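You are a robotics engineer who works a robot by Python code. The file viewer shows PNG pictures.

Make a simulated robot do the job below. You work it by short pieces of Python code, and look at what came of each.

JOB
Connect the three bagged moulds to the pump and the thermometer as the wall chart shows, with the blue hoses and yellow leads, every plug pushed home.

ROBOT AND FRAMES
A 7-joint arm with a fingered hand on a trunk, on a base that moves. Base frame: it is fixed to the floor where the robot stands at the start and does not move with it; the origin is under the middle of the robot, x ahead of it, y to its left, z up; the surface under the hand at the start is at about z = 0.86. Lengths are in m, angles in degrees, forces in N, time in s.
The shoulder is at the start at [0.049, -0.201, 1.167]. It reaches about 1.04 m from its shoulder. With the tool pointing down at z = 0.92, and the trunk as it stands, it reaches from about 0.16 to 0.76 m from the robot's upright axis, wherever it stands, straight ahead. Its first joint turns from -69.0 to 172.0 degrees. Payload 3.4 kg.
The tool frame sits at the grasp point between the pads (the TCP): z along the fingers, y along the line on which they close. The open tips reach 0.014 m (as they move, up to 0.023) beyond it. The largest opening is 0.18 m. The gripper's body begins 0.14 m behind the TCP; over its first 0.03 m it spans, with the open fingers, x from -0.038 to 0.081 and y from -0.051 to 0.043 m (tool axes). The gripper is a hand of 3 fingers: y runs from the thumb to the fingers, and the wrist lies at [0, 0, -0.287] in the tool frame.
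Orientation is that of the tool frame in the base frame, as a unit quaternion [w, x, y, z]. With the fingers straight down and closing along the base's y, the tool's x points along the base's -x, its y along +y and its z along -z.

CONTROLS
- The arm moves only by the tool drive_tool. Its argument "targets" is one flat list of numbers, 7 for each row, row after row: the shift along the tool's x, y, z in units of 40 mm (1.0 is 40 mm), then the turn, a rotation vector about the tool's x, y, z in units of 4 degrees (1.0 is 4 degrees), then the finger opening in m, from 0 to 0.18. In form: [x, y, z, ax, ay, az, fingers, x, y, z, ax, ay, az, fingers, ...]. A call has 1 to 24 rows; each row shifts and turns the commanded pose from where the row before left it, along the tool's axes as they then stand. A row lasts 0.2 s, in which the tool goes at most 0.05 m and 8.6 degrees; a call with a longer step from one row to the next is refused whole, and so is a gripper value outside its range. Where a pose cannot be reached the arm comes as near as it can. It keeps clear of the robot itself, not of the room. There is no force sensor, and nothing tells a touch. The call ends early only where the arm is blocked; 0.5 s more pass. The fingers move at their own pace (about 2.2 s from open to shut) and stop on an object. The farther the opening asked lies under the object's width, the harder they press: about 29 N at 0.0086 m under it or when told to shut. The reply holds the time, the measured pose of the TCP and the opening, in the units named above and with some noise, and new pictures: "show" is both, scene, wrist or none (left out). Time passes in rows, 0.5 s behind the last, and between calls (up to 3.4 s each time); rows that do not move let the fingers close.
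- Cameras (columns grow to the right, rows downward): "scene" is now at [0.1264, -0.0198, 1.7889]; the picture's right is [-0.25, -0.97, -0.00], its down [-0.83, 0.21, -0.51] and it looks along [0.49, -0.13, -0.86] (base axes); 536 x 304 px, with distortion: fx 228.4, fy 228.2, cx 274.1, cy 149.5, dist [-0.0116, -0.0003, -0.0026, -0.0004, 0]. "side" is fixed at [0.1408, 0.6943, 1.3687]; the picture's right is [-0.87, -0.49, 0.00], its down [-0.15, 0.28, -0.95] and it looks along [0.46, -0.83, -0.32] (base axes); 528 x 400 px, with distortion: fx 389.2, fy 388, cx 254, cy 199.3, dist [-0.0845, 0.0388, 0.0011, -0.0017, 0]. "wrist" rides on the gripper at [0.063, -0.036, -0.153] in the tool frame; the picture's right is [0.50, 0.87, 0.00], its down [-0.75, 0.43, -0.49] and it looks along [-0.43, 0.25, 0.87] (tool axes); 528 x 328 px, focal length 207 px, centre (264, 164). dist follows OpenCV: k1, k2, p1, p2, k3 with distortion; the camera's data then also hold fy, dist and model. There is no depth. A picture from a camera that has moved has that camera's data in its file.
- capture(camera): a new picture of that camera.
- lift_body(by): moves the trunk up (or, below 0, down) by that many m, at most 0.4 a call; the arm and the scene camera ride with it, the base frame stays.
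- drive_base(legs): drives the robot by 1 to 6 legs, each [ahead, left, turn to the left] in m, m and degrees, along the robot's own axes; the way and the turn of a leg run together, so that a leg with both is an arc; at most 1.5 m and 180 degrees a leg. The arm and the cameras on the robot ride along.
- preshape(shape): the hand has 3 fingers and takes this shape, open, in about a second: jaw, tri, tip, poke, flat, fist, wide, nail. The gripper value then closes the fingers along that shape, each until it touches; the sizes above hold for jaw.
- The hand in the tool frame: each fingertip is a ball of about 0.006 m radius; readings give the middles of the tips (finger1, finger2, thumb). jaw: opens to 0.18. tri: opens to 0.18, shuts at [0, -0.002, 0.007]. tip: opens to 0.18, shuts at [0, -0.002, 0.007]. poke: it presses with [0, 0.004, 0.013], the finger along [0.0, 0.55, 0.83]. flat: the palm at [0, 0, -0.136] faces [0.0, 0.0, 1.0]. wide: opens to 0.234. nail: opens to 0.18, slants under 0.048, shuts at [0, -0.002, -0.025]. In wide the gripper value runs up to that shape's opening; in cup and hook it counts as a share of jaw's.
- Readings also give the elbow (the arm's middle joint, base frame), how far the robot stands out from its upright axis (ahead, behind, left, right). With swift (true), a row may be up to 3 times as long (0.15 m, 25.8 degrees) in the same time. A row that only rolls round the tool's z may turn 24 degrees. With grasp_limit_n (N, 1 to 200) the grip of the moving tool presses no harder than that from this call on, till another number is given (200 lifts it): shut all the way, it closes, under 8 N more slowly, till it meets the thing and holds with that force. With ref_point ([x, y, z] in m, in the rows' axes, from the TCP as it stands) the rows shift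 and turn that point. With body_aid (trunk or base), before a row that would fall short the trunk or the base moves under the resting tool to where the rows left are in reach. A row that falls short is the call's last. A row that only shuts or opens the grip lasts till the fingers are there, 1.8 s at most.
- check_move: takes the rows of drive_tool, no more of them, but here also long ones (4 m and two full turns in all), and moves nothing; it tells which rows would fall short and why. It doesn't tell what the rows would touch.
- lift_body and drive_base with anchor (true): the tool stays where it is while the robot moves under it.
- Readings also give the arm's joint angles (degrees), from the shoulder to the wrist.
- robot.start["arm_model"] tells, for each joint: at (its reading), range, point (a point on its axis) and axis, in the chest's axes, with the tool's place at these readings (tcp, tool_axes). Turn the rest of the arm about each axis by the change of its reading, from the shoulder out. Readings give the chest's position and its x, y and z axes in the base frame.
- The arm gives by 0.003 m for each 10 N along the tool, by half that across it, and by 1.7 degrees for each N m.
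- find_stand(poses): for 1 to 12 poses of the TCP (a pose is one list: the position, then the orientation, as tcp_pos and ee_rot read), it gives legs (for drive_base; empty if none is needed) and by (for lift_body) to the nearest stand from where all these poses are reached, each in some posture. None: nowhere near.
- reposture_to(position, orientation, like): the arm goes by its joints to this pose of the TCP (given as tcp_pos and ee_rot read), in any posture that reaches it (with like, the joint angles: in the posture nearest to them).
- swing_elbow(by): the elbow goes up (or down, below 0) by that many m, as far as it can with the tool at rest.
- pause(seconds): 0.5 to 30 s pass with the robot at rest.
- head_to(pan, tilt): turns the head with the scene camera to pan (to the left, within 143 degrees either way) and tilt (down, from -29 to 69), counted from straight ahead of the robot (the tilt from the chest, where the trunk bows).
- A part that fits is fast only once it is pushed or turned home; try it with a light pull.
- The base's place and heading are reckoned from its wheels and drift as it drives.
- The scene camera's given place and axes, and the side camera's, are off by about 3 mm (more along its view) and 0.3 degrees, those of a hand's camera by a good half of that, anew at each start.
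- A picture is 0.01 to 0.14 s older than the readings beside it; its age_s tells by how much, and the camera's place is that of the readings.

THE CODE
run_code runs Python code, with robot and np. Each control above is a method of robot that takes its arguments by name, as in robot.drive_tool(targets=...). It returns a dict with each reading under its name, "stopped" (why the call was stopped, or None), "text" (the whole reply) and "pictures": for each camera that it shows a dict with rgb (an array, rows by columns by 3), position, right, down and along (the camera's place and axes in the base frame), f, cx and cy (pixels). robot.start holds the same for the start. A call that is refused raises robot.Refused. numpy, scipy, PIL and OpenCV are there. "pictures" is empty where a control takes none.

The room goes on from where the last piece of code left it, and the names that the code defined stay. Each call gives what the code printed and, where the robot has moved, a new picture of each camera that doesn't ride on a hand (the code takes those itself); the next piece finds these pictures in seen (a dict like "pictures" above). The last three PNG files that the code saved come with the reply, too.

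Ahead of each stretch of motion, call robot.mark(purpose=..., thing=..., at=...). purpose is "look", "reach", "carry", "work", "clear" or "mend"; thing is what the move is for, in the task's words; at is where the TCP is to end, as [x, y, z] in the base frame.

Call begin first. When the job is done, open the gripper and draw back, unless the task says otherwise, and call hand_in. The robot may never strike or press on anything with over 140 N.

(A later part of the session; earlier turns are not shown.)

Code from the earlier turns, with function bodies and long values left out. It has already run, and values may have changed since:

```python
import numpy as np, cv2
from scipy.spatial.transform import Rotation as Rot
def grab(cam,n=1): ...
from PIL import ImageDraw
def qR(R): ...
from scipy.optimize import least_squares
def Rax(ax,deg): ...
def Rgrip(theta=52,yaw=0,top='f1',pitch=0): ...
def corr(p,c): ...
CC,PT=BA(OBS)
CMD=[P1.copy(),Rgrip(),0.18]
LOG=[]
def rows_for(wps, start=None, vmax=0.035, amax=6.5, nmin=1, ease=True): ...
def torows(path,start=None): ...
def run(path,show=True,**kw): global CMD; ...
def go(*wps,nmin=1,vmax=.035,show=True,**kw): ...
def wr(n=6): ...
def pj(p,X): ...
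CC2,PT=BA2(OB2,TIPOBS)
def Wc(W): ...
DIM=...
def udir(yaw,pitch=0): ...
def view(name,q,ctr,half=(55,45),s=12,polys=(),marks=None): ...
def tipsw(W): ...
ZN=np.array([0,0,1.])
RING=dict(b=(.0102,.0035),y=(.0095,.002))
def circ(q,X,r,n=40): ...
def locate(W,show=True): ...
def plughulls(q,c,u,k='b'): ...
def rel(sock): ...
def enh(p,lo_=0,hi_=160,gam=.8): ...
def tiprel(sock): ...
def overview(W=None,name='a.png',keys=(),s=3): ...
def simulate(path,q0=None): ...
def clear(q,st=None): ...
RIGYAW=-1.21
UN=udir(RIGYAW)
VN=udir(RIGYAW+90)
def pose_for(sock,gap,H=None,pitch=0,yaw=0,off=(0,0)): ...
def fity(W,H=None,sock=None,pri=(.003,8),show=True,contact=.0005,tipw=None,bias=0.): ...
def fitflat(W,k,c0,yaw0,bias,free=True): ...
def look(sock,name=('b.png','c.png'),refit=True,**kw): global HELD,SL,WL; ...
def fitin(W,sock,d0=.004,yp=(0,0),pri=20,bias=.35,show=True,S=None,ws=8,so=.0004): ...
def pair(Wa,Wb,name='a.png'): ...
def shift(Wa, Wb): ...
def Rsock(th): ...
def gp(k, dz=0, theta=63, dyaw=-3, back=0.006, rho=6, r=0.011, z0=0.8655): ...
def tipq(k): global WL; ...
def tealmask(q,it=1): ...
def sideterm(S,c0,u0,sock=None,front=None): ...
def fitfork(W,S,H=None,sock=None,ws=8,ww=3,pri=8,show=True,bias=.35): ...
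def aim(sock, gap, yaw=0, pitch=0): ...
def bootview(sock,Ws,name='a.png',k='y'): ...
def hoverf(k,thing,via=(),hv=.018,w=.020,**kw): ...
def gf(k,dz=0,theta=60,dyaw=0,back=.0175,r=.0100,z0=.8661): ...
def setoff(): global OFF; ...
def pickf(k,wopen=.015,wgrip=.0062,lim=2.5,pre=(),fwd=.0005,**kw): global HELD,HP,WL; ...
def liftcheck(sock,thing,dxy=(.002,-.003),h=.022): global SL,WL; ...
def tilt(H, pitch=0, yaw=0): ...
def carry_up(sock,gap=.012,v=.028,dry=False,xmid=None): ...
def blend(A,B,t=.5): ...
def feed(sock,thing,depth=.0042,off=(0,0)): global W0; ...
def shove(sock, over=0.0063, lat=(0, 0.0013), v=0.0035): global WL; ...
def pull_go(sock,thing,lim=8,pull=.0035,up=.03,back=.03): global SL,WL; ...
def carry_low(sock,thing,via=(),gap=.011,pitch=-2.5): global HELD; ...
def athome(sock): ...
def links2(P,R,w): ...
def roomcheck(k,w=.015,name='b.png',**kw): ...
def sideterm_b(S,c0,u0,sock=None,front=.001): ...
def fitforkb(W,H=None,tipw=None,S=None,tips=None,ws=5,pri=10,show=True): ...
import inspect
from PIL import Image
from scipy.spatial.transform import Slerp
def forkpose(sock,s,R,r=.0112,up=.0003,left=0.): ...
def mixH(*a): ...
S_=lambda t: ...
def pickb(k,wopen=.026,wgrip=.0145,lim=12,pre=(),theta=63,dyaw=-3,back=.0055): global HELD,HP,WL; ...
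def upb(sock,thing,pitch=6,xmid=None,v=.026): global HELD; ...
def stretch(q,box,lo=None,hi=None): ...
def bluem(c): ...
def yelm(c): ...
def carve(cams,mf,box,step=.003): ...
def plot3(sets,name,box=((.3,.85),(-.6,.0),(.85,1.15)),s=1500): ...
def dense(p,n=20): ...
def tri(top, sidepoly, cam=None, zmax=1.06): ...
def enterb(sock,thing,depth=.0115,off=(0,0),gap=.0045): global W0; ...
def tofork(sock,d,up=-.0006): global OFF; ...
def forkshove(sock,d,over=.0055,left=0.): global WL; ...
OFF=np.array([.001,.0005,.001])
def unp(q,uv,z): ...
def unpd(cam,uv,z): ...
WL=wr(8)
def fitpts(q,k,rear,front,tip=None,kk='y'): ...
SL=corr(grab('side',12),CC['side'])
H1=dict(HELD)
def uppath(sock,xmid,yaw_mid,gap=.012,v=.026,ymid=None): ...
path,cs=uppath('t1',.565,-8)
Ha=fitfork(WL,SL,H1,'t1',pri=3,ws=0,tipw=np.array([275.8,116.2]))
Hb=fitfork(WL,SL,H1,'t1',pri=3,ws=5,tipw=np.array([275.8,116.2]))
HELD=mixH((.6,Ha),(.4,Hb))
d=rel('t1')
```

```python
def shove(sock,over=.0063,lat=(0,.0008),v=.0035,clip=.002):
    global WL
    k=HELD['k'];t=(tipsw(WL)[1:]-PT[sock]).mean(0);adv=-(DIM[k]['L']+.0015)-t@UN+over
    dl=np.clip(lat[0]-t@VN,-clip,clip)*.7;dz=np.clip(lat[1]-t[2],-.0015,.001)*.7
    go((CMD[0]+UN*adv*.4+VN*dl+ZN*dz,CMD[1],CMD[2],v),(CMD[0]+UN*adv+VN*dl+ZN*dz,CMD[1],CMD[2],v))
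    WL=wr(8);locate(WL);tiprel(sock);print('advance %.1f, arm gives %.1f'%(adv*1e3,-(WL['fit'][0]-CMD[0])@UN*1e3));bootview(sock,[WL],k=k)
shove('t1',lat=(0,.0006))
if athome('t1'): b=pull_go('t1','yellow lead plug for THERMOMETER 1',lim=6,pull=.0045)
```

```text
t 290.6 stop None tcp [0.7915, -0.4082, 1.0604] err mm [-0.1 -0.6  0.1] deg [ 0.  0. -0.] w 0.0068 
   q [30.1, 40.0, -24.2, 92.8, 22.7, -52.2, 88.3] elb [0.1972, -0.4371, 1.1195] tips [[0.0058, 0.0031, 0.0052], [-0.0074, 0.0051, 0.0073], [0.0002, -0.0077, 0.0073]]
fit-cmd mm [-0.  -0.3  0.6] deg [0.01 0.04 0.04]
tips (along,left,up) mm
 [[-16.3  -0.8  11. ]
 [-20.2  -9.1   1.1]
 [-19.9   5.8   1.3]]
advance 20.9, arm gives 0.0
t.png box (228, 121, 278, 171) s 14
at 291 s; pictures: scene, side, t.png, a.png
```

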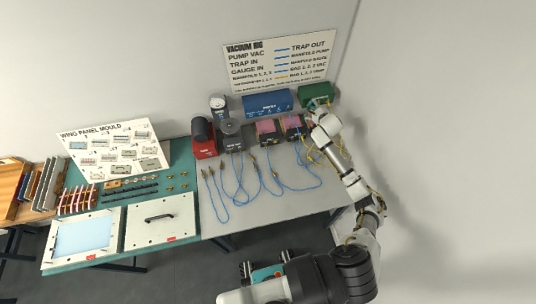

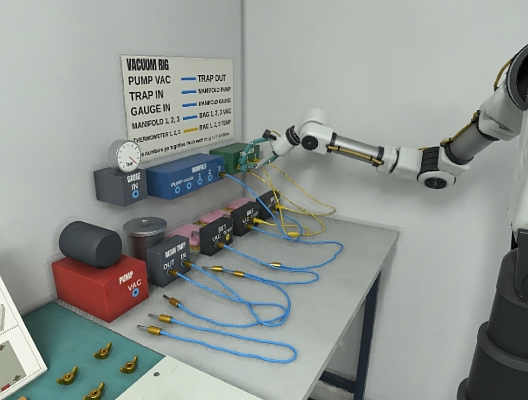

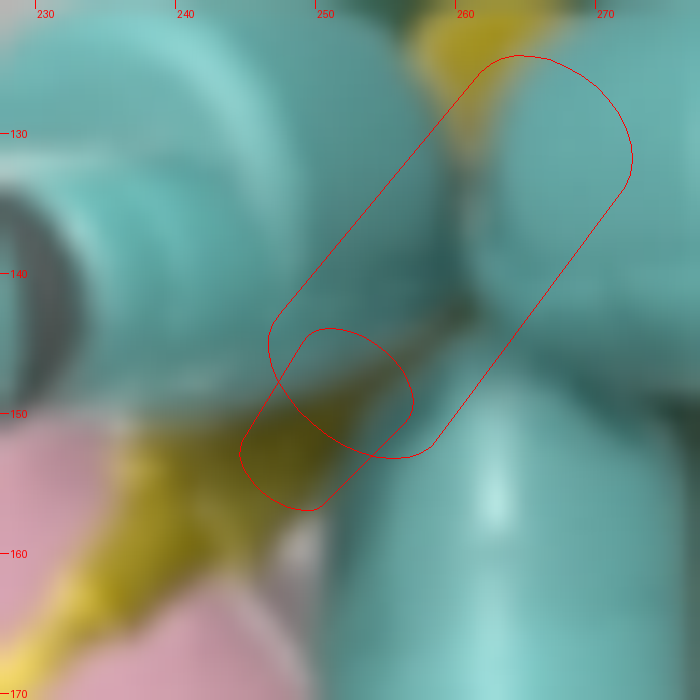

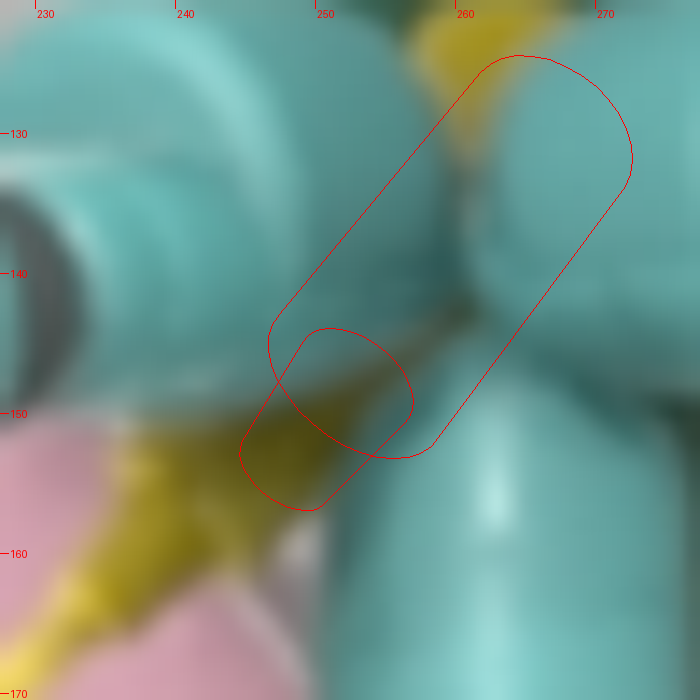

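```python
WL=wr(12);q=locate(WL);SL=corr(grab('side',16),CC['side'])
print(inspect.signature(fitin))
view('a.png',enh(q,0,170),(250,150),(42,36),14,polys=[circ(q,PT['t1'],RING['y'][0])]);view('b.png',enh(SL,0,200),(248,168),(22,15),28,polys=[circ(SL,PT['t1'],RING['y'][0])]);overview(name='c.png')
```

```text
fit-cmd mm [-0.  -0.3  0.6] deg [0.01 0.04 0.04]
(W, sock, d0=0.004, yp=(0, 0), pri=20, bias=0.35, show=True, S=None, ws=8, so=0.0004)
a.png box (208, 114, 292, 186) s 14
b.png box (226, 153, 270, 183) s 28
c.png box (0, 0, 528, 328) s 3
at 291 s; pictures: a.png, b.png, c.png
```

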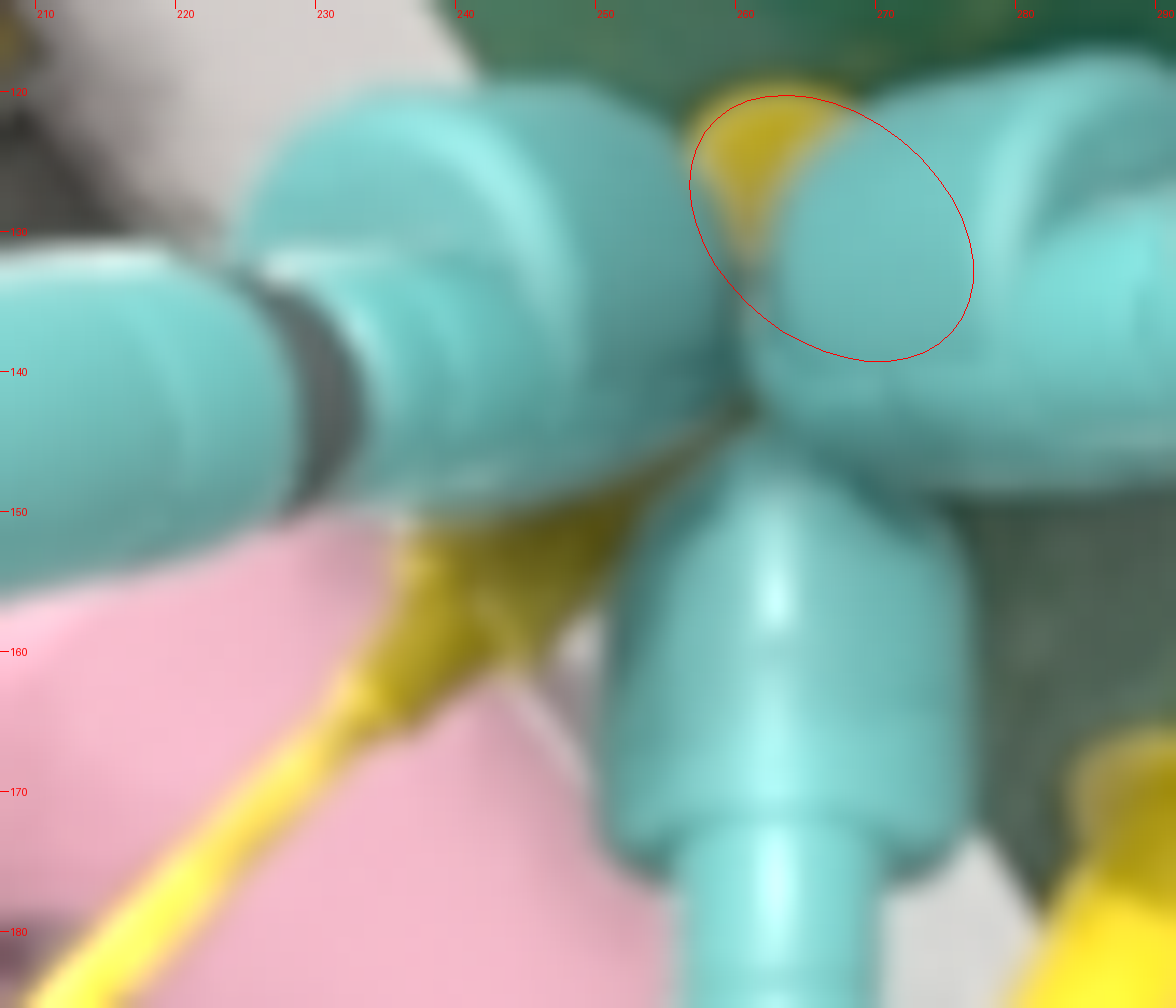

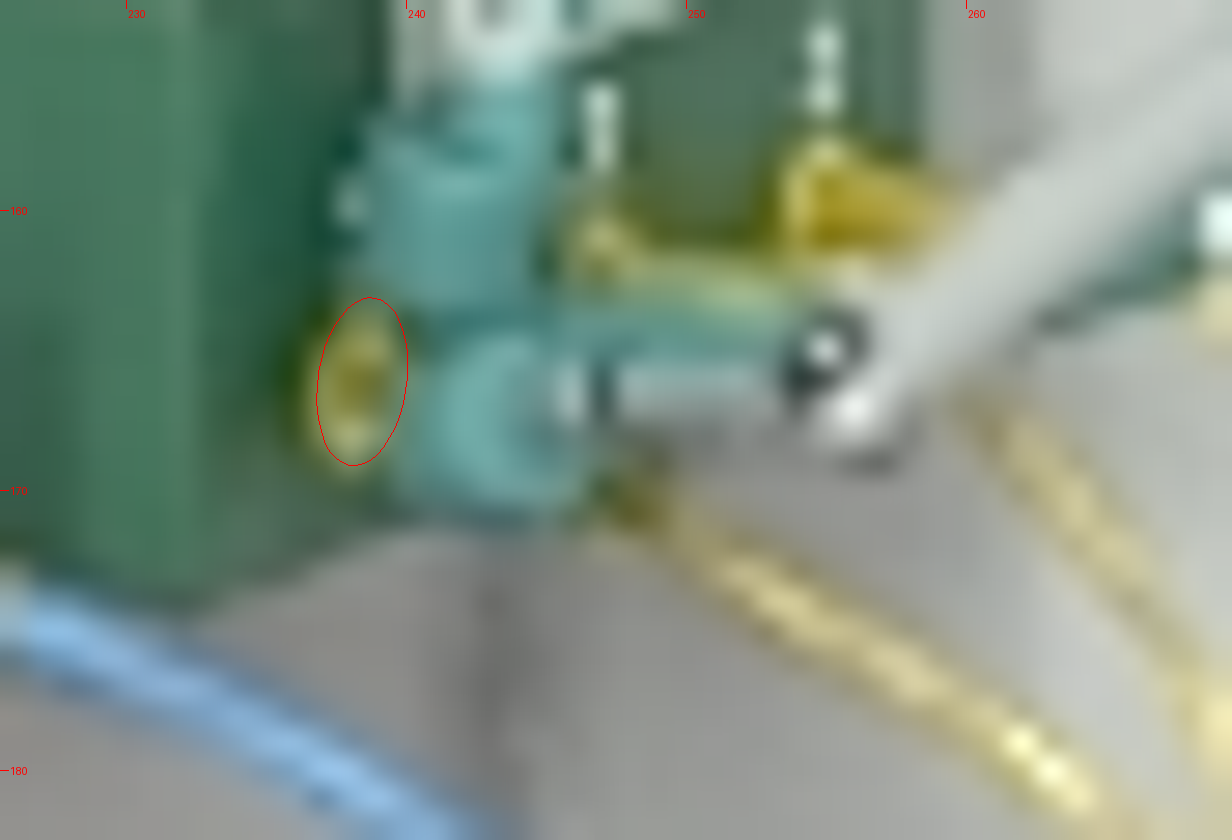

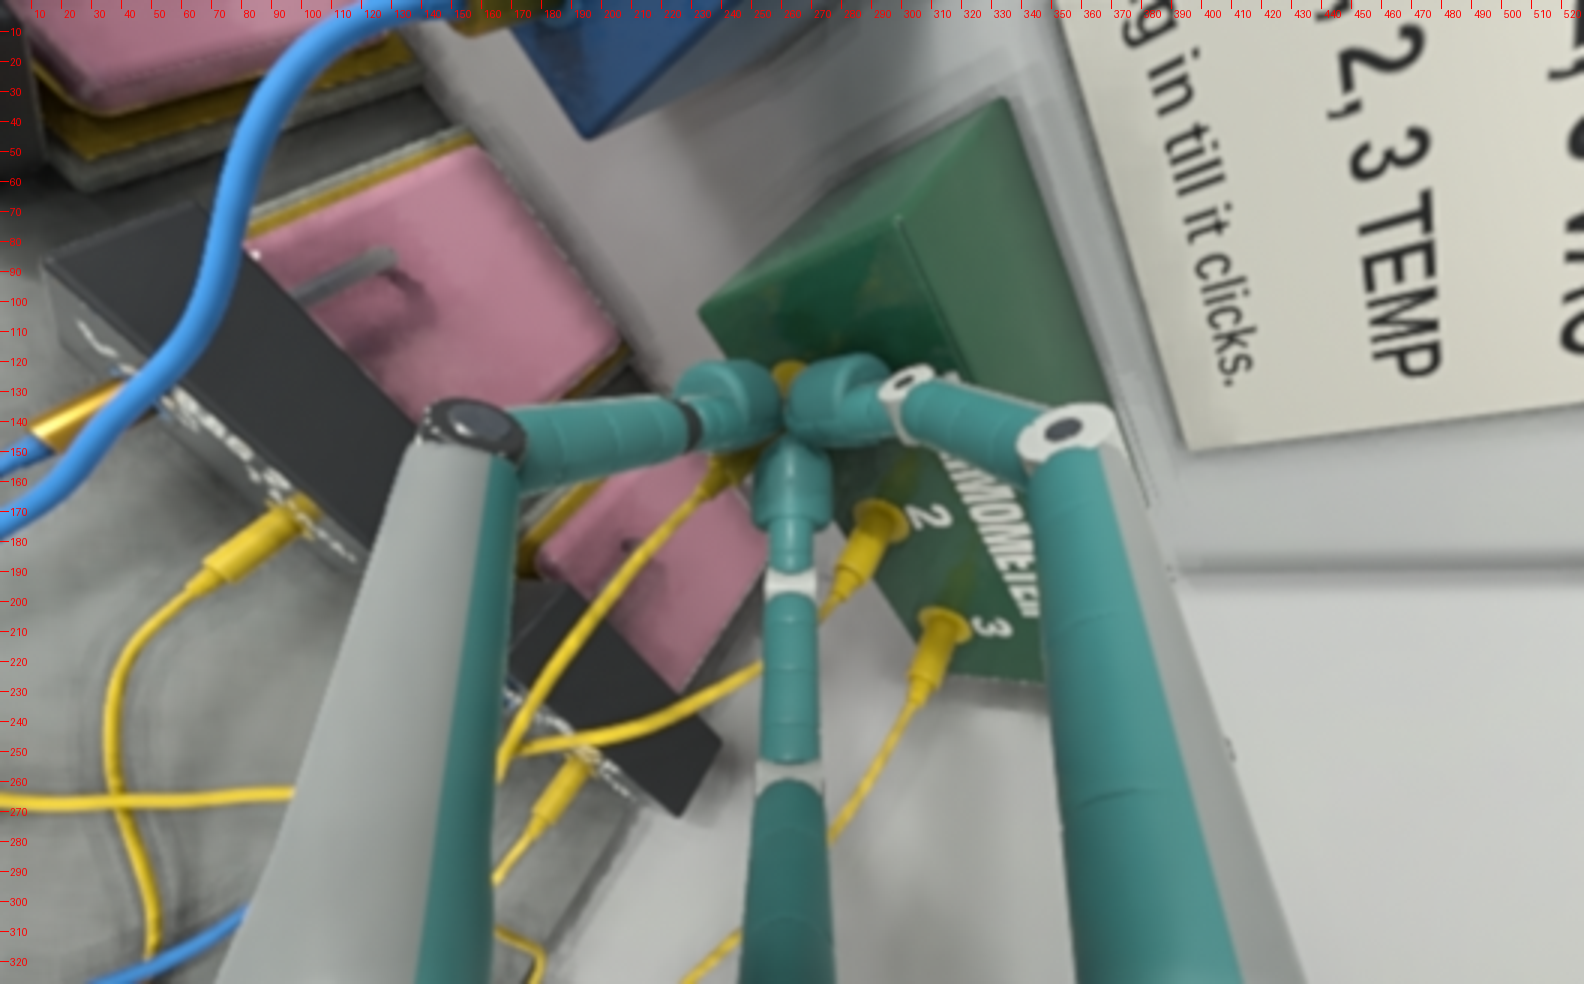

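```python
M=Image.new('RGB',(1800,1100))
for j,i in enumerate([40,41,42,43,44,45]):
    W=LOG[i];qq=Wc(W);im=view('t.png',enh(qq,0,200),(262,140),(50,45),6);ImageDraw.Draw(im).text((200,20),'%d t=%.1f w=%.4f'%(i,W['st']['clock'],W['cmd'][2]),fill='red');M.paste(im,((j%3)*600,(j//3)*550))
M.save('a.png')
D=DIM['y']
def f(x):
    u=udir(RIGYAW+x[1],x[2]);m=PT['t1']+VN*x[3]+ZN*x[4];c=m+u*(x[0]-D['PL']-D['L']/2);f.c,f.u=c,u
    return np.r_[(pj(q,c-u*.013)[0]-[241.3,155.7])/.7,(pj(q,c-u*.0215)[0]-[234.8,163.8])/.6,(pj(SL,c-u*.0215)[0]-[248.6,170.7])/.5,x[3]/.0005,x[4]/.0005]
s=least_squares(f,[.003,0,15,0,0],x_scale=[.001,1,1,.001,.001]);print(s.x,s.fun.round(1));f(s.x);cP,uP=f.c,f.u
t=tipsw(WL)-cP;print('tips along',(t@uP*1e3).round(1),'dist',(np.linalg.norm(t-np.outer(t@uP,uP),axis=1)*1e3).round(1))
view('b.png',enh(q,0,170),(250,150),(42,36),14,polys=plughulls(q,cP,uP,'y'));view('c.png',enh(SL,0,200),(248,168),(22,15),28,polys=plughulls(SL,cP,uP,'y'))
```

```text
t.png box (212, 95, 312, 185) s 6
t.png box (212, 95, 312, 185) s 6
t.png box (212, 95, 312, 185) s 6
t.png box (212, 95, 312, 185) s 6
t.png box (212, 95, 312, 185) s 6
t.png box (212, 95, 312, 185) s 6
[ 0.0047  2.5076 15.9428  0.0001 -0.    ] [ 0.3  0.8  0.  -1.   1.3  0.6  0.1 -0. ]
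tips along [9.3 2.5 3.4] dist [15.1 10.6  9.4]
b.png box (208, 114, 292, 186) s 14
c.png box (226, 153, 270, 183) s 28
at 291 s; pictures: a.png, b.png, c.png
```

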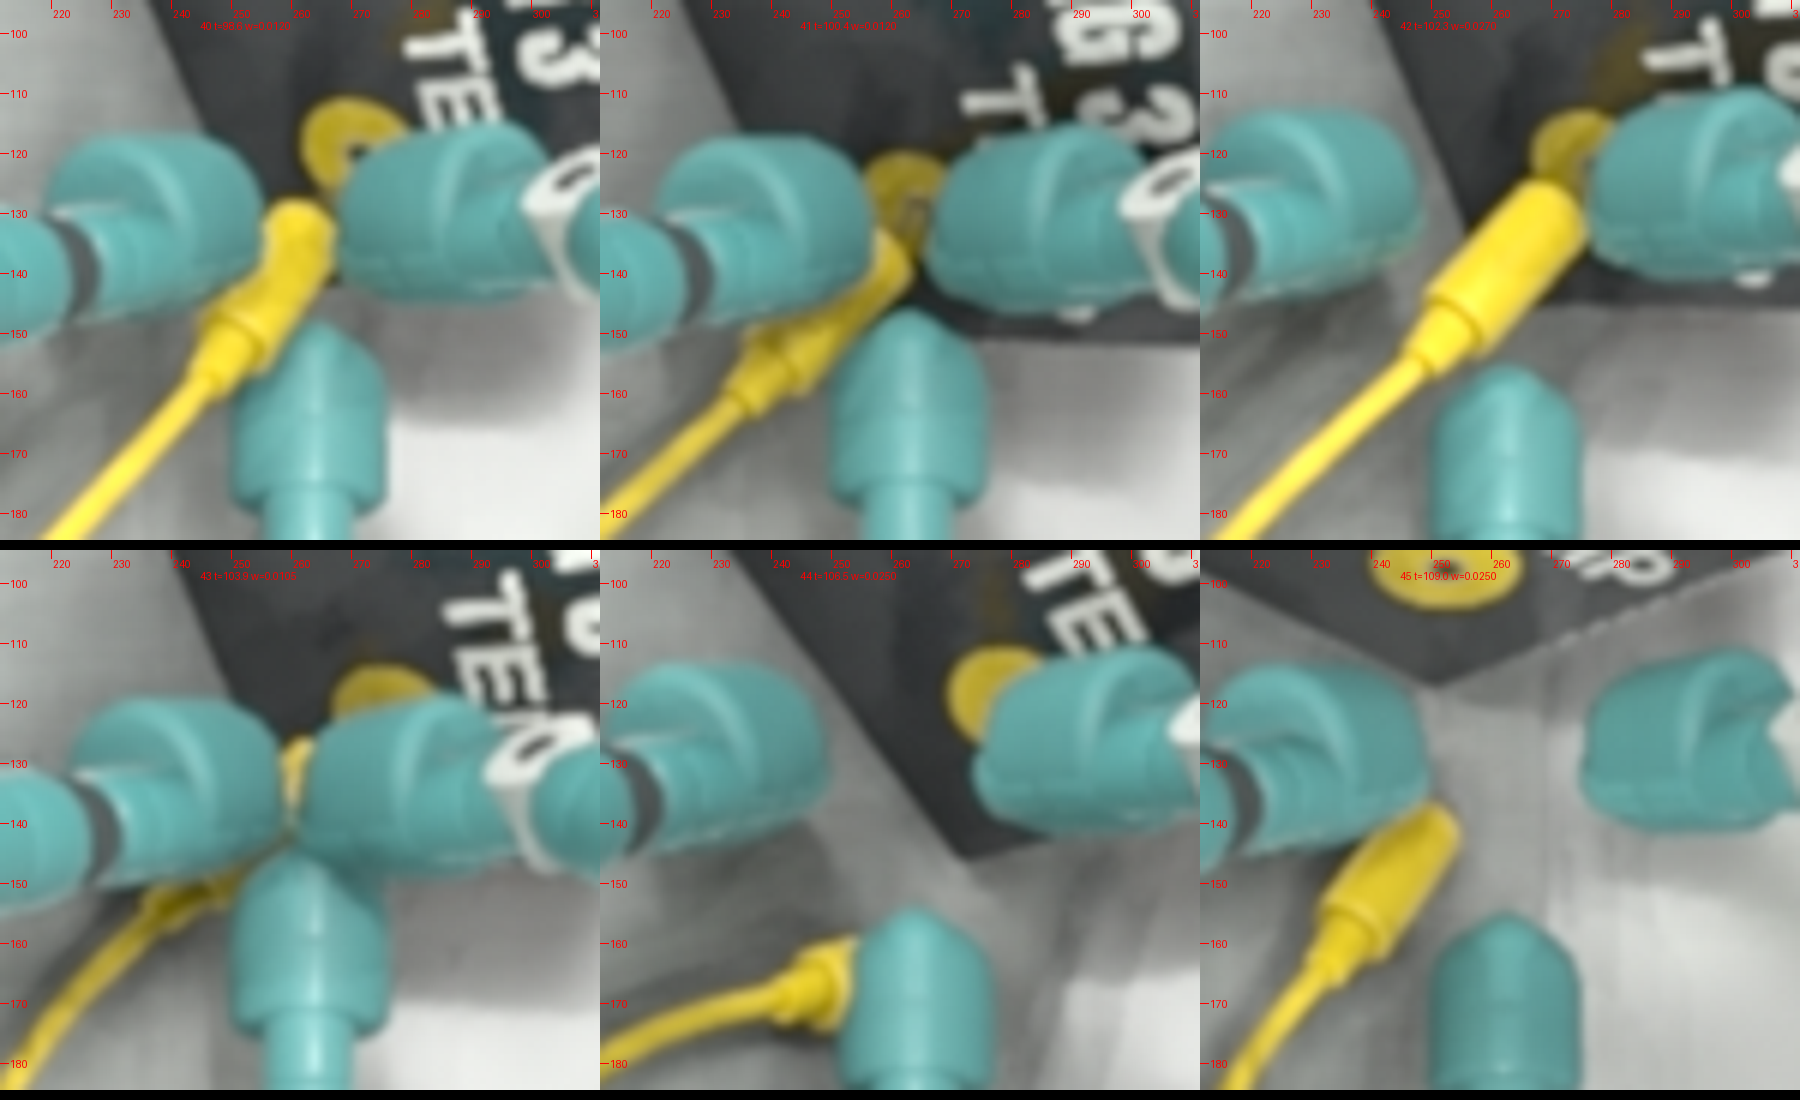

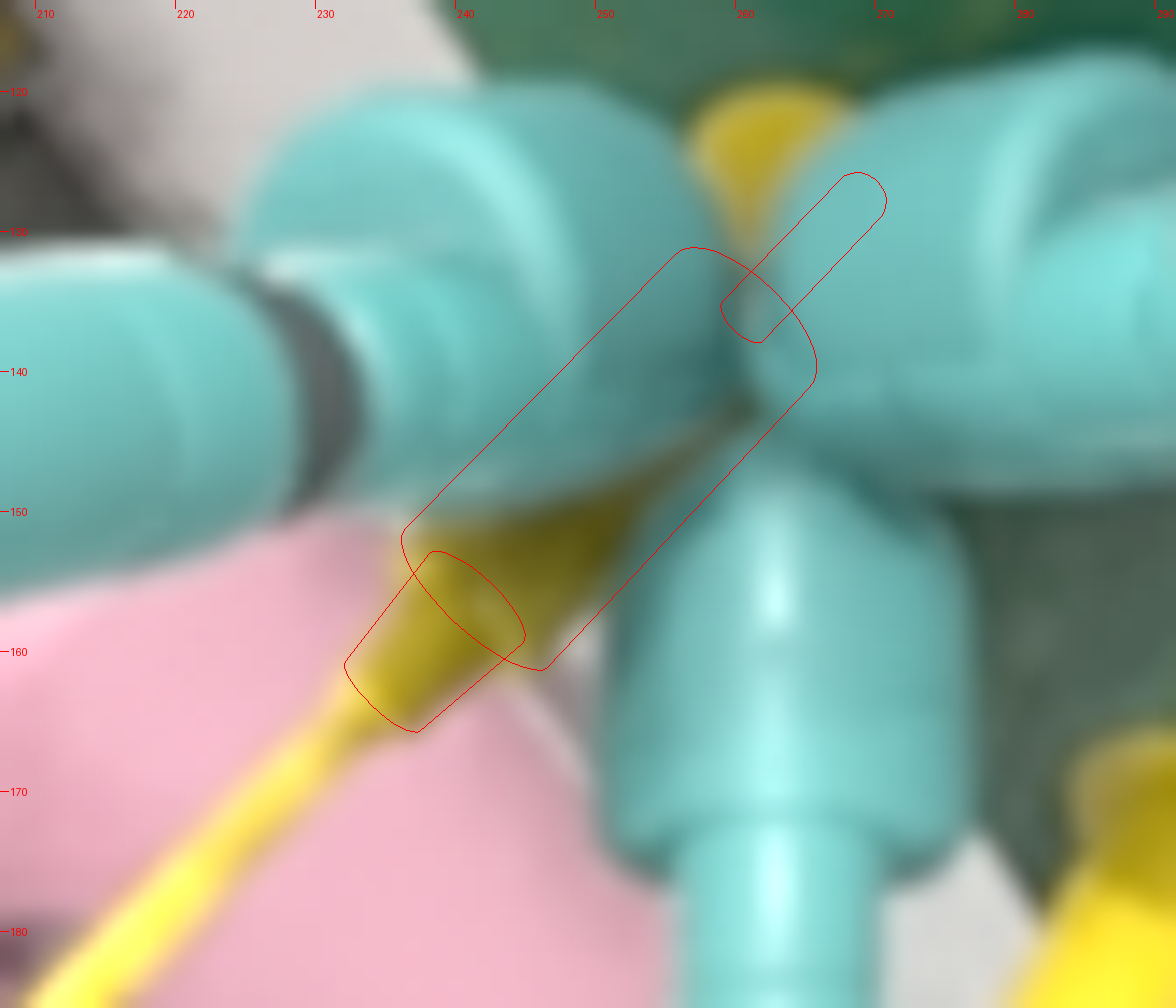

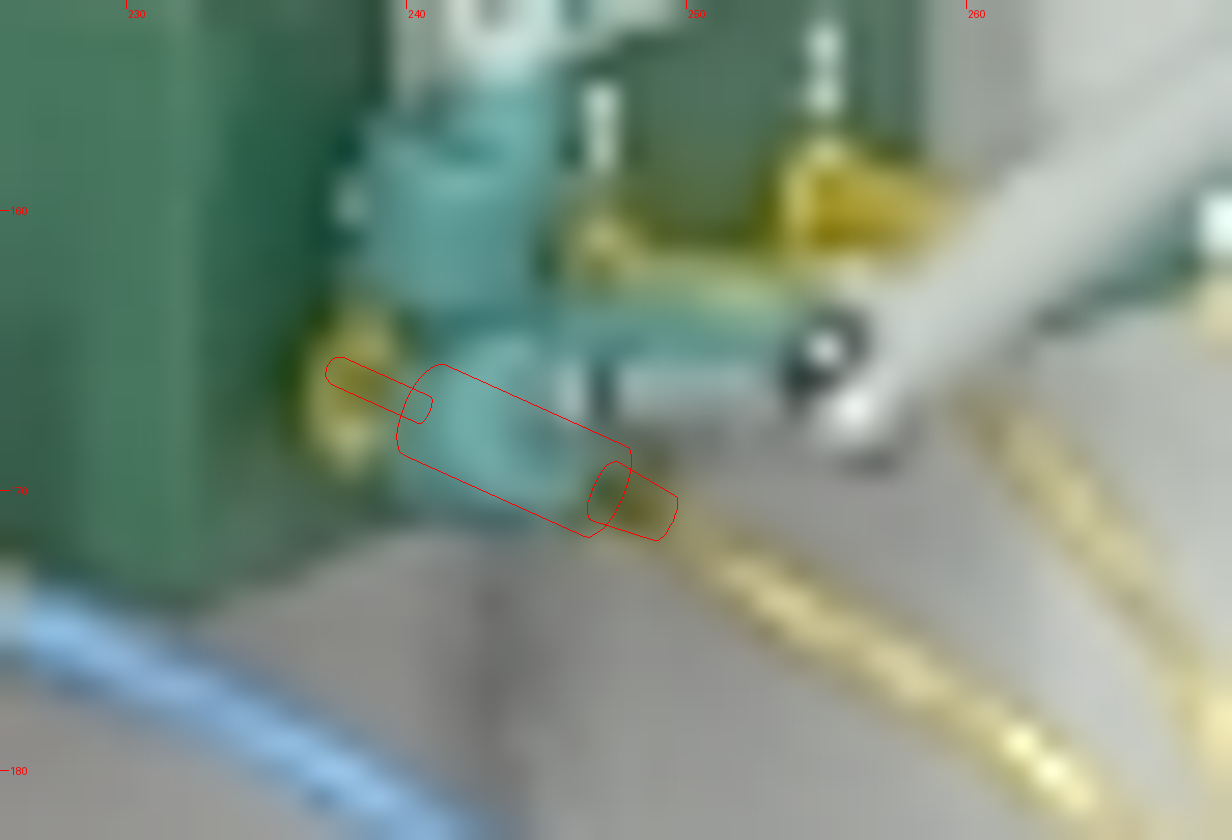

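```python
OFF=np.array([.0002,-.0002,.0007]);R0=CMD[1];P0=CMD[0].copy()
Rn=Rgrip(72,RIGYAW+1.5);r=.0108;mid=(np.array([0,-r,.007])+np.array([-.866*r,.5*r,.007]))/2
Gm=cP-uP*.0183;Pn=Gm-Rn@mid-OFF;print('mid',(Gm-PT['t1'])*1e3,'move',(Pn-P0)*1e3,'turn',np.degrees(Rot.from_matrix(Rn@R0.T).as_rotvec()))
sl=Slerp([0,1],Rot.from_matrix([R0,Rn]));S_=lambda t:sl([t]).as_matrix()[0];dP=Pn-P0
path=[(P0+ZN*.0012,R0,.020),(P0+dP*[.55,.5,.25]+ZN*.001,S_(.5),.020),(Pn,Rn,.018),(Pn,Rn,.014),(Pn,Rn,.0062),(Pn,Rn,.0062)]
print([clear(x) for x in simulate(path)][-1])
for P_,R_,w_ in path:
    rr=w_/2+.006;T=np.array([P_+OFF+R_@(np.array(d_)*rr+[0,0,.007]) for d_ in ([.866,.5,0],[-.866,.5,0],[0,-1,0])])-cP
    print(w_,'along',(T@uP*1e3).round(1),'dist',(np.linalg.norm(T-np.outer(T@uP,uP),axis=1)*1e3).round(1))
print(robot.check_move(targets=torows(path))['text'][:400])
```

```text
mid [-38.7203  -0.814  -11.0802] move [-19.7034  -0.5485 -12.1175] turn [ -0.195  -14.2722   2.2575]
{'low': 0.188, 'ymin': -0.5, 'elbow': array([ 0.14, -0.43,  1.08]), 'q': array([ 17.,  37., -17.,  94.,  10., -31.,  91.])}
0.02 along [18.1 -0.5  1. ] dist [21.2 14.8 14.8]
0.02 along [  6.  -10.3  -9.3] dist [23.1 14.7 14.7]
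0.018 along [ -6.9 -19.7 -19.3] dist [16.9 13.1 13.1]
0.014 along [ -8.  -19.1 -18.7] dist [15.3 11.3 11.3]
0.0062 along [-10.2 -18.  -17.7] dist [12.   7.9  7.9]
0.0062 along [-10.2 -18.  -17.7] dist [12.   7.9  7.9]
every row is in reach
fingertips at the last pose, as now bent (base frame): [[0.78, -0.408, 1.053], [0.778, -0.417, 1.043], [0.777, -0.402, 1.043]]
at 291 s; pictures: scene, side
```

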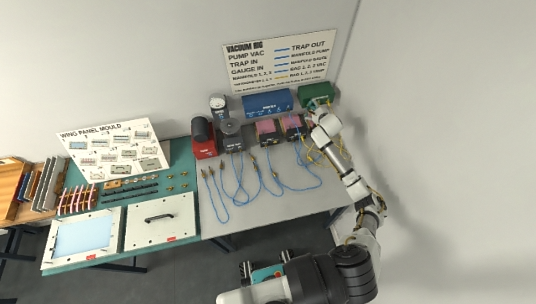

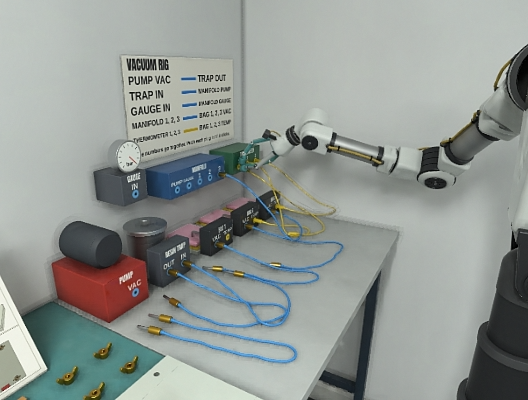

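```python
path=[(P0+ZN*.0012-UN*.001,R0,.022),(P0+dP*[.4,.35,.12]+ZN*.001,S_(.33),.022),(P0+dP*[.8,.75,.6],S_(.7),.022),(Pn,Rn,.019),(Pn,Rn,.015),(Pn,Rn,.0062),(Pn,Rn,.0062)]
robot.mark(purpose='mend',thing='yellow lead plug for THERMOMETER 1',at=Pn.tolist())
run(path,grasp_limit_n=2.5)
WL=wr(10);q=locate(WL);SL=corr(grab('side',12),CC['side']);tiprel('t1')
view('a.png',enh(q,0,170),(265,133),(42,36),14,polys=plughulls(q,cP,uP,'y')+[circ(q,PT['t1'],RING['y'][0])]);view('b.png',enh(SL,0,200),(248,168),(22,15),28,polys=plughulls(SL,cP,uP,'y')[:2])
```

```text
t 293.1 stop None tcp [0.7727, -0.4094, 1.0495] err mm [ 0.8 -1.2  1.4] deg [0.  0.  0.1] w 0.0117 
   q [16.7, 36.5, -16.1, 93.8, 10.8, -31.3, 89.5] elb [0.1393, -0.4242, 1.0757] tips [[0.0092, 0.0049, 0.0068], [-0.0088, 0.0045, 0.0068], [-0.0006, -0.011, 0.0064]]
fit-cmd mm [ 0.5 -0.4  1. ] deg [0.01 0.03 0.08]
tips (along,left,up) mm
 [[-33.7  -1.3   4.3]
 [-38.3 -10.1 -10.7]
 [-39.4   7.4 -11.2]]
a.png box (223, 97, 307, 169) s 14
b.png box (226, 153, 270, 183) s 28
at 293 s; pictures: scene, side, a.png, b.png
```

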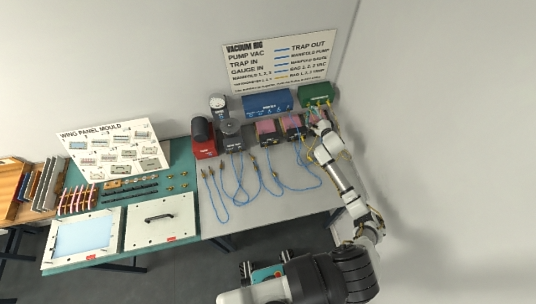

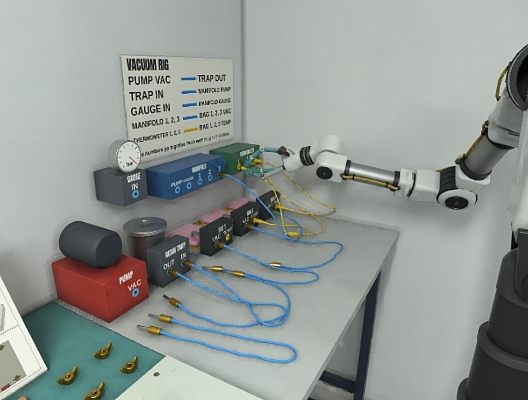

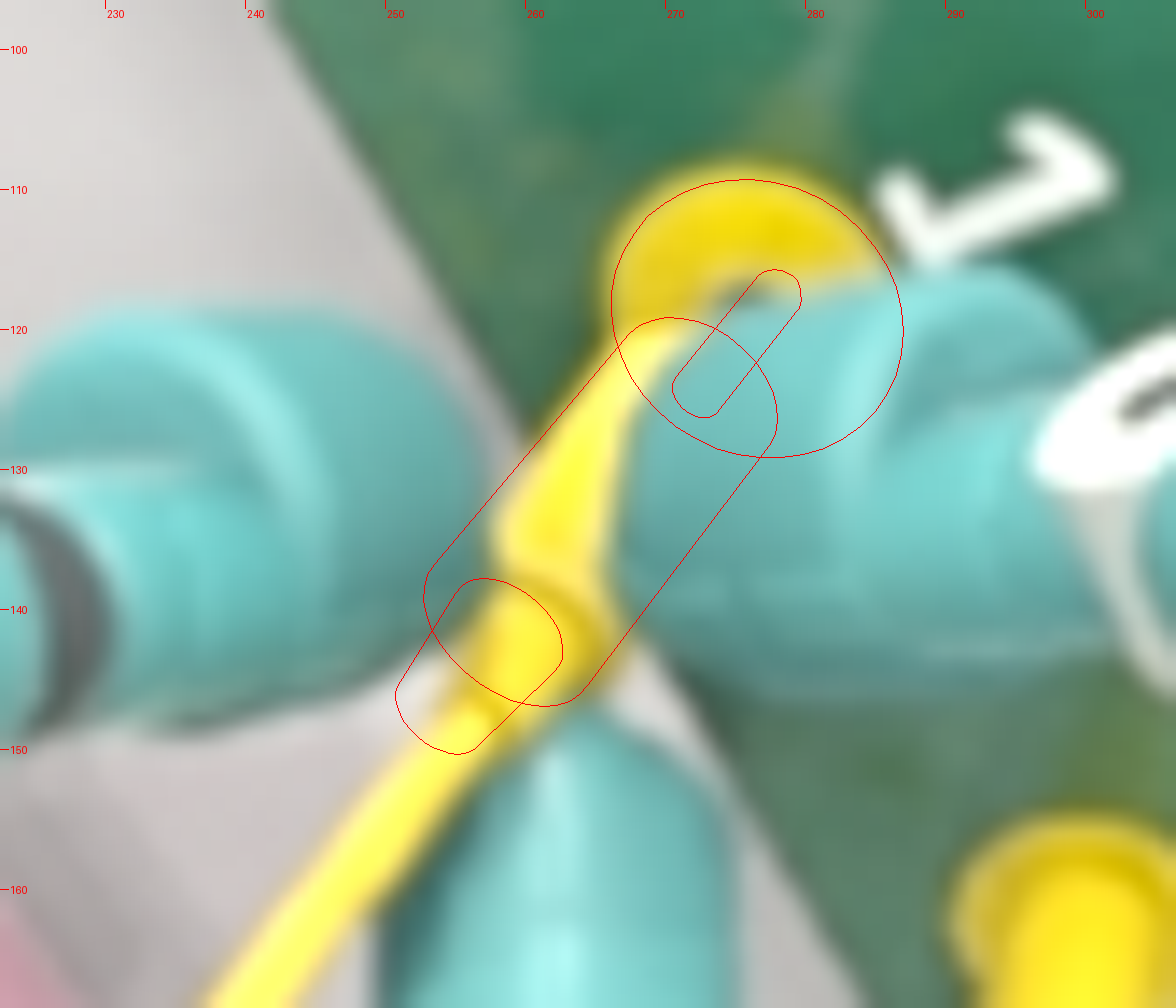

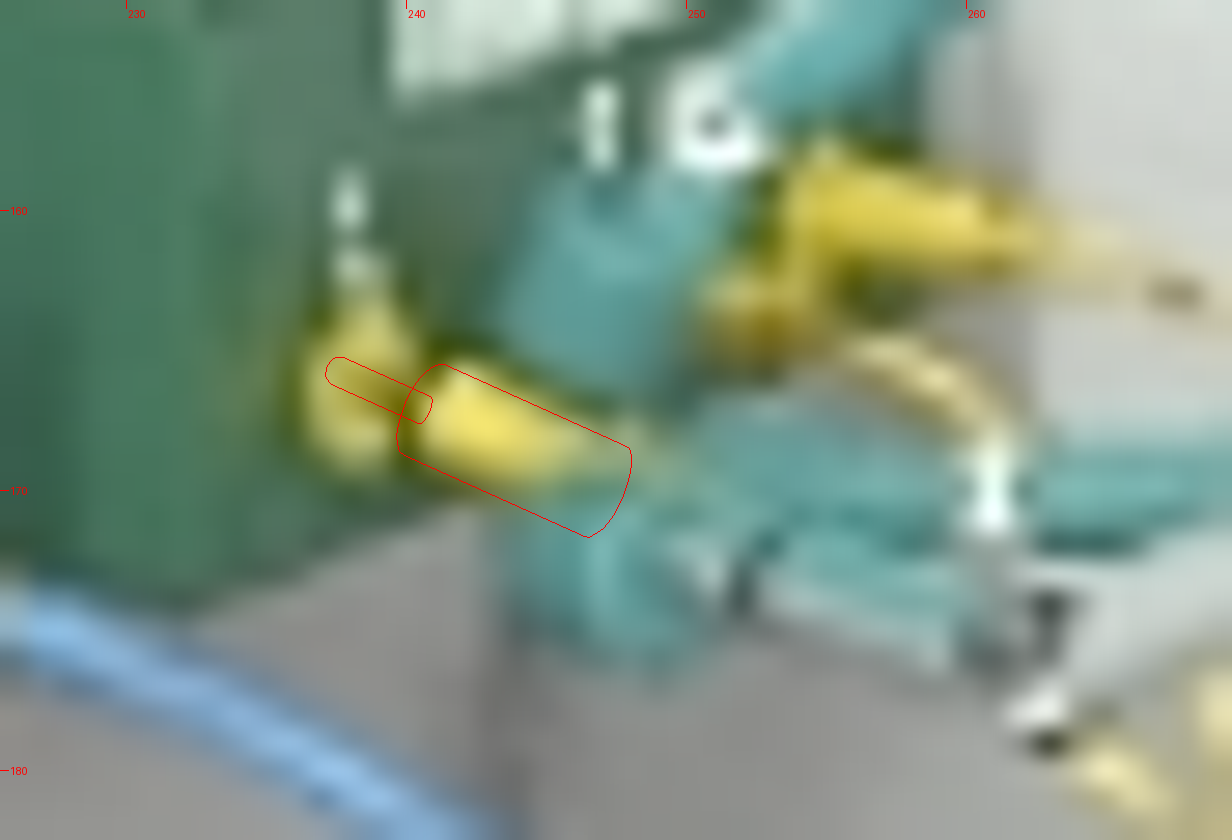

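```python
WL=wr(12);q=locate(WL);SL=corr(grab('side',16),CC['side'])
o=fitin(WL,'t1',.0045,(3,13),pri=8,S=SL,ws=4);print(o)
```

```text
fit-cmd mm [ 0.5 -0.4  1. ] deg [0.01 0.03 0.08]
depth 6.7 yaw 2.8 pitch 8.2 off [ 0.9 -0.6] sd [1.1 1.2 1.7] rms 0.146
b.png box (228, 95, 308, 165) s 14
c.png box (224, 150, 280, 186) s 20
(array([ 0.0067,  2.8068,  8.2064,  0.0009, -0.0006]), array([ 0.796 , -0.4072,  1.0492]), array([0.9894, 0.0276, 0.1427]))
at 293 s; pictures: b.png, c.png
```

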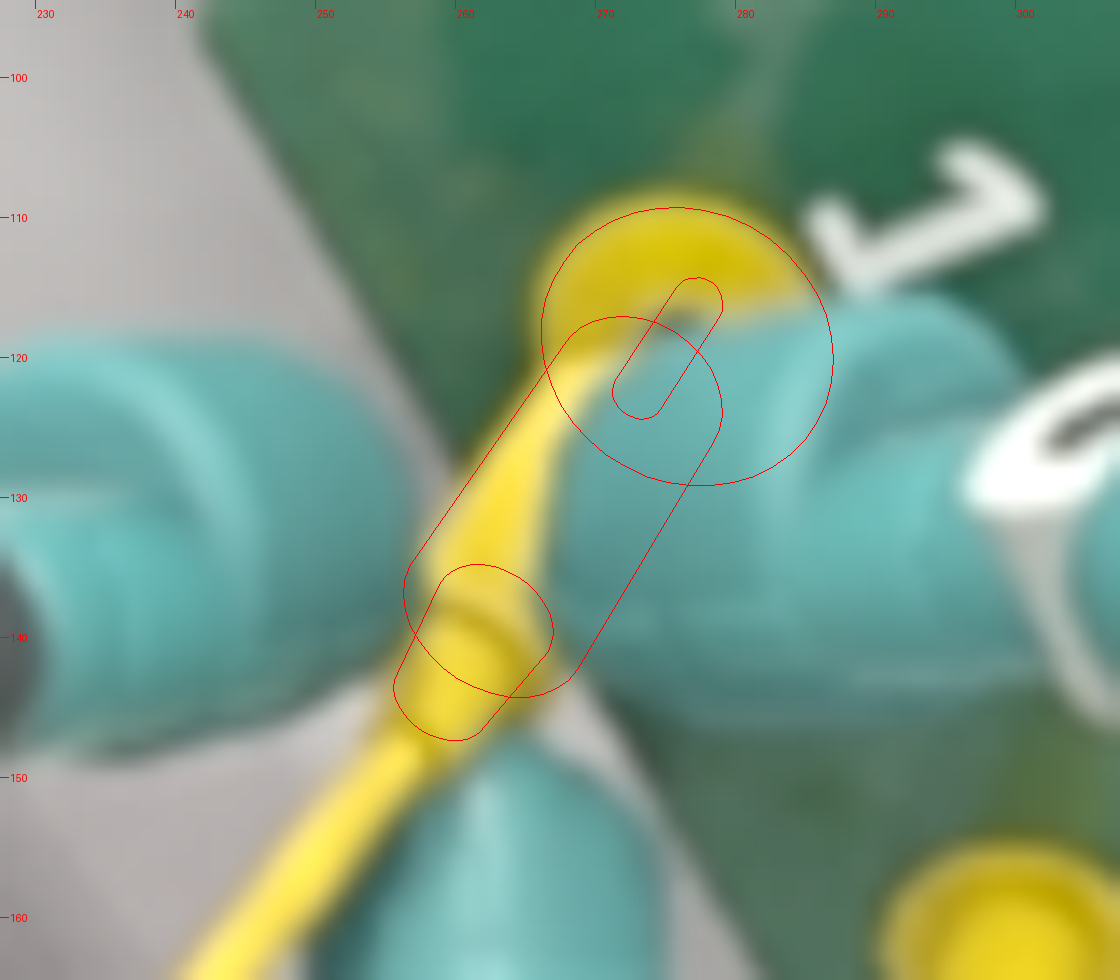

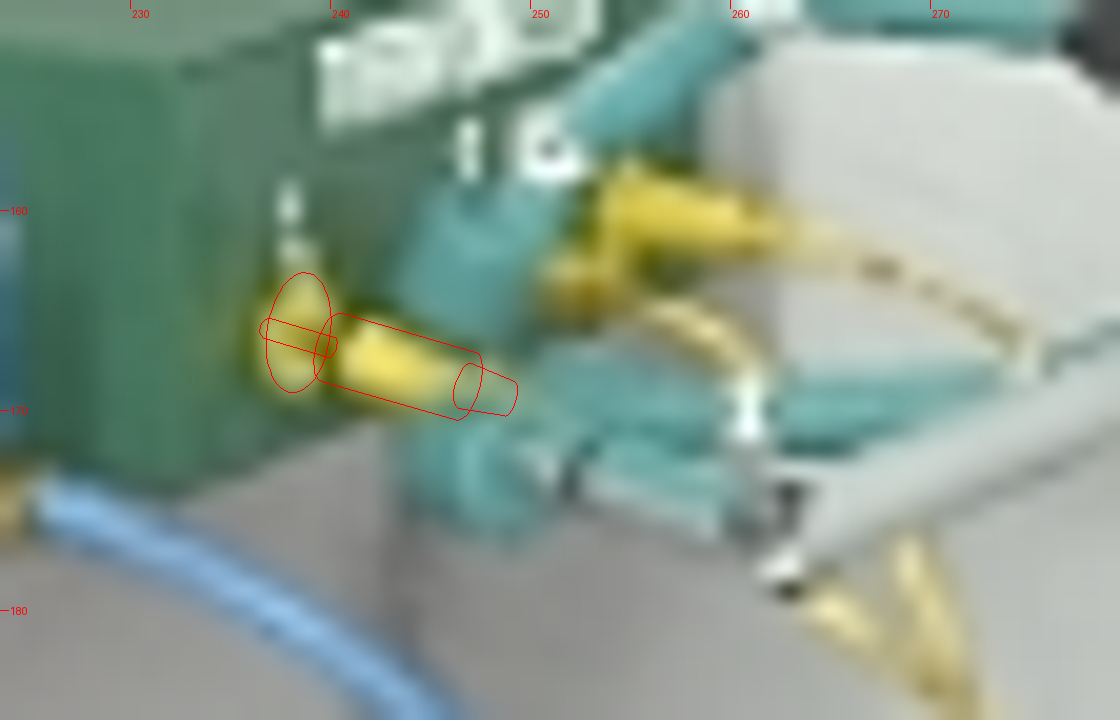

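```python
q=Wc(WL)
def f(x):
    u=udir(RIGYAW+x[1],x[2]);m=PT['t1']+VN*x[3]+ZN*x[4];c=m+u*(x[0]-D['PL']-D['L']/2);f.c,f.u=c,u
    return np.r_[(pj(q,c-u*.013)[0]-[260.6,142.3])/.6,(pj(q,c-u*.0215)[0]-[256.4,147.6])/.6,(pj(SL,c+u*.013)[0]-[241.0,167.0])/.4,(pj(SL,c)[0][1]-168.3)/.4,(x[3]-.0005)/.0004,(x[4]+.0002)/.0004]
s=least_squares(f,[.003,0,10,0,0],x_scale=[.001,1,1,.001,.001]);print(s.x,s.fun.round(1));f(s.x);cP,uP=f.c,f.u
t=tipsw(WL)-cP;vP=np.cross(ZN,uP);vP/=np.linalg.norm(vP);wP=np.cross(uP,vP);rel_=np.c_[t@uP,t@vP,t@wP];print('tips in plug frame\n',(rel_*1e3).round(1))
P,R=WL['fit'];HELD=dict(c=R.T@(cP-P),u=R.T@uP,k='y');LATZ=rel_[1:,2].mean();LATY=rel_[1:,1].mean()
ax=np.cross(uP,UN);dR=Rot.from_rotvec(ax/np.linalg.norm(ax)*np.arcsin(np.linalg.norm(ax))).as_matrix()
Pn=PT['t1']+dR@(P-PT['t1'])-(P-CMD[0])+UN*.0015;Rn=dR@CMD[1];print((Pn-CMD[0])*1e3,np.degrees(ax))
robot.mark(purpose='work',thing='yellow lead plug for THERMOMETER 1',at=(Pn+UN*.011).tolist())
if 6<s.x[2]<14:
    W0=WL;go((Pn,Rn,CMD[2],.003),nmin=3);look('t1',refit=False);pair(W0,WL);tiprel('t1')
```

```text
[ 0.0031  2.9854 10.473   0.0005 -0.0002] [-0.  -0.8 -0.   0.6  0.1  0.3 -0.2 -0.1  0. ]
tips in plug frame
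 [[ -8.7  -0.   10.6]
 [-16.5  -8.5  -3.3]
 [-16.7   9.   -3.7]]
[1.5928 2.2054 7.9451] [ 0.2199 10.4125 -2.9344]
t 294.4 stop None tcp [0.7731, -0.407, 1.0575] err mm [-0.4 -1.   1.4] deg [ 0.  -0.  -0.1] w 0.0115 
   q [23.6, 39.1, -20.4, 96.8, 16.9, -48.7, 90.6] elb [0.1722, -0.4349, 1.0969] tips [[0.0092, 0.0049, 0.0068], [-0.0088, 0.0045, 0.0068], [-0.0006, -0.011, 0.0064]]
fit-cmd mm [-0.3 -0.6  0.9] deg [ 0.02 -0.   -0.03]
tip-socket mm: along 3.8 left 0.1 up -0.2 | yaw -0.1 pitch 0.0
b.png box (228, 98, 308, 168) s 14
c.png box (220, 148, 276, 184) s 20
tips (along,left,up) mm
 [[-31.6   0.2  10.3]
 [-39.4  -8.3  -3.6]
 [-39.6   9.2  -3.9]]
at 294 s; pictures: scene, side, b.png, c.png, a.png
```

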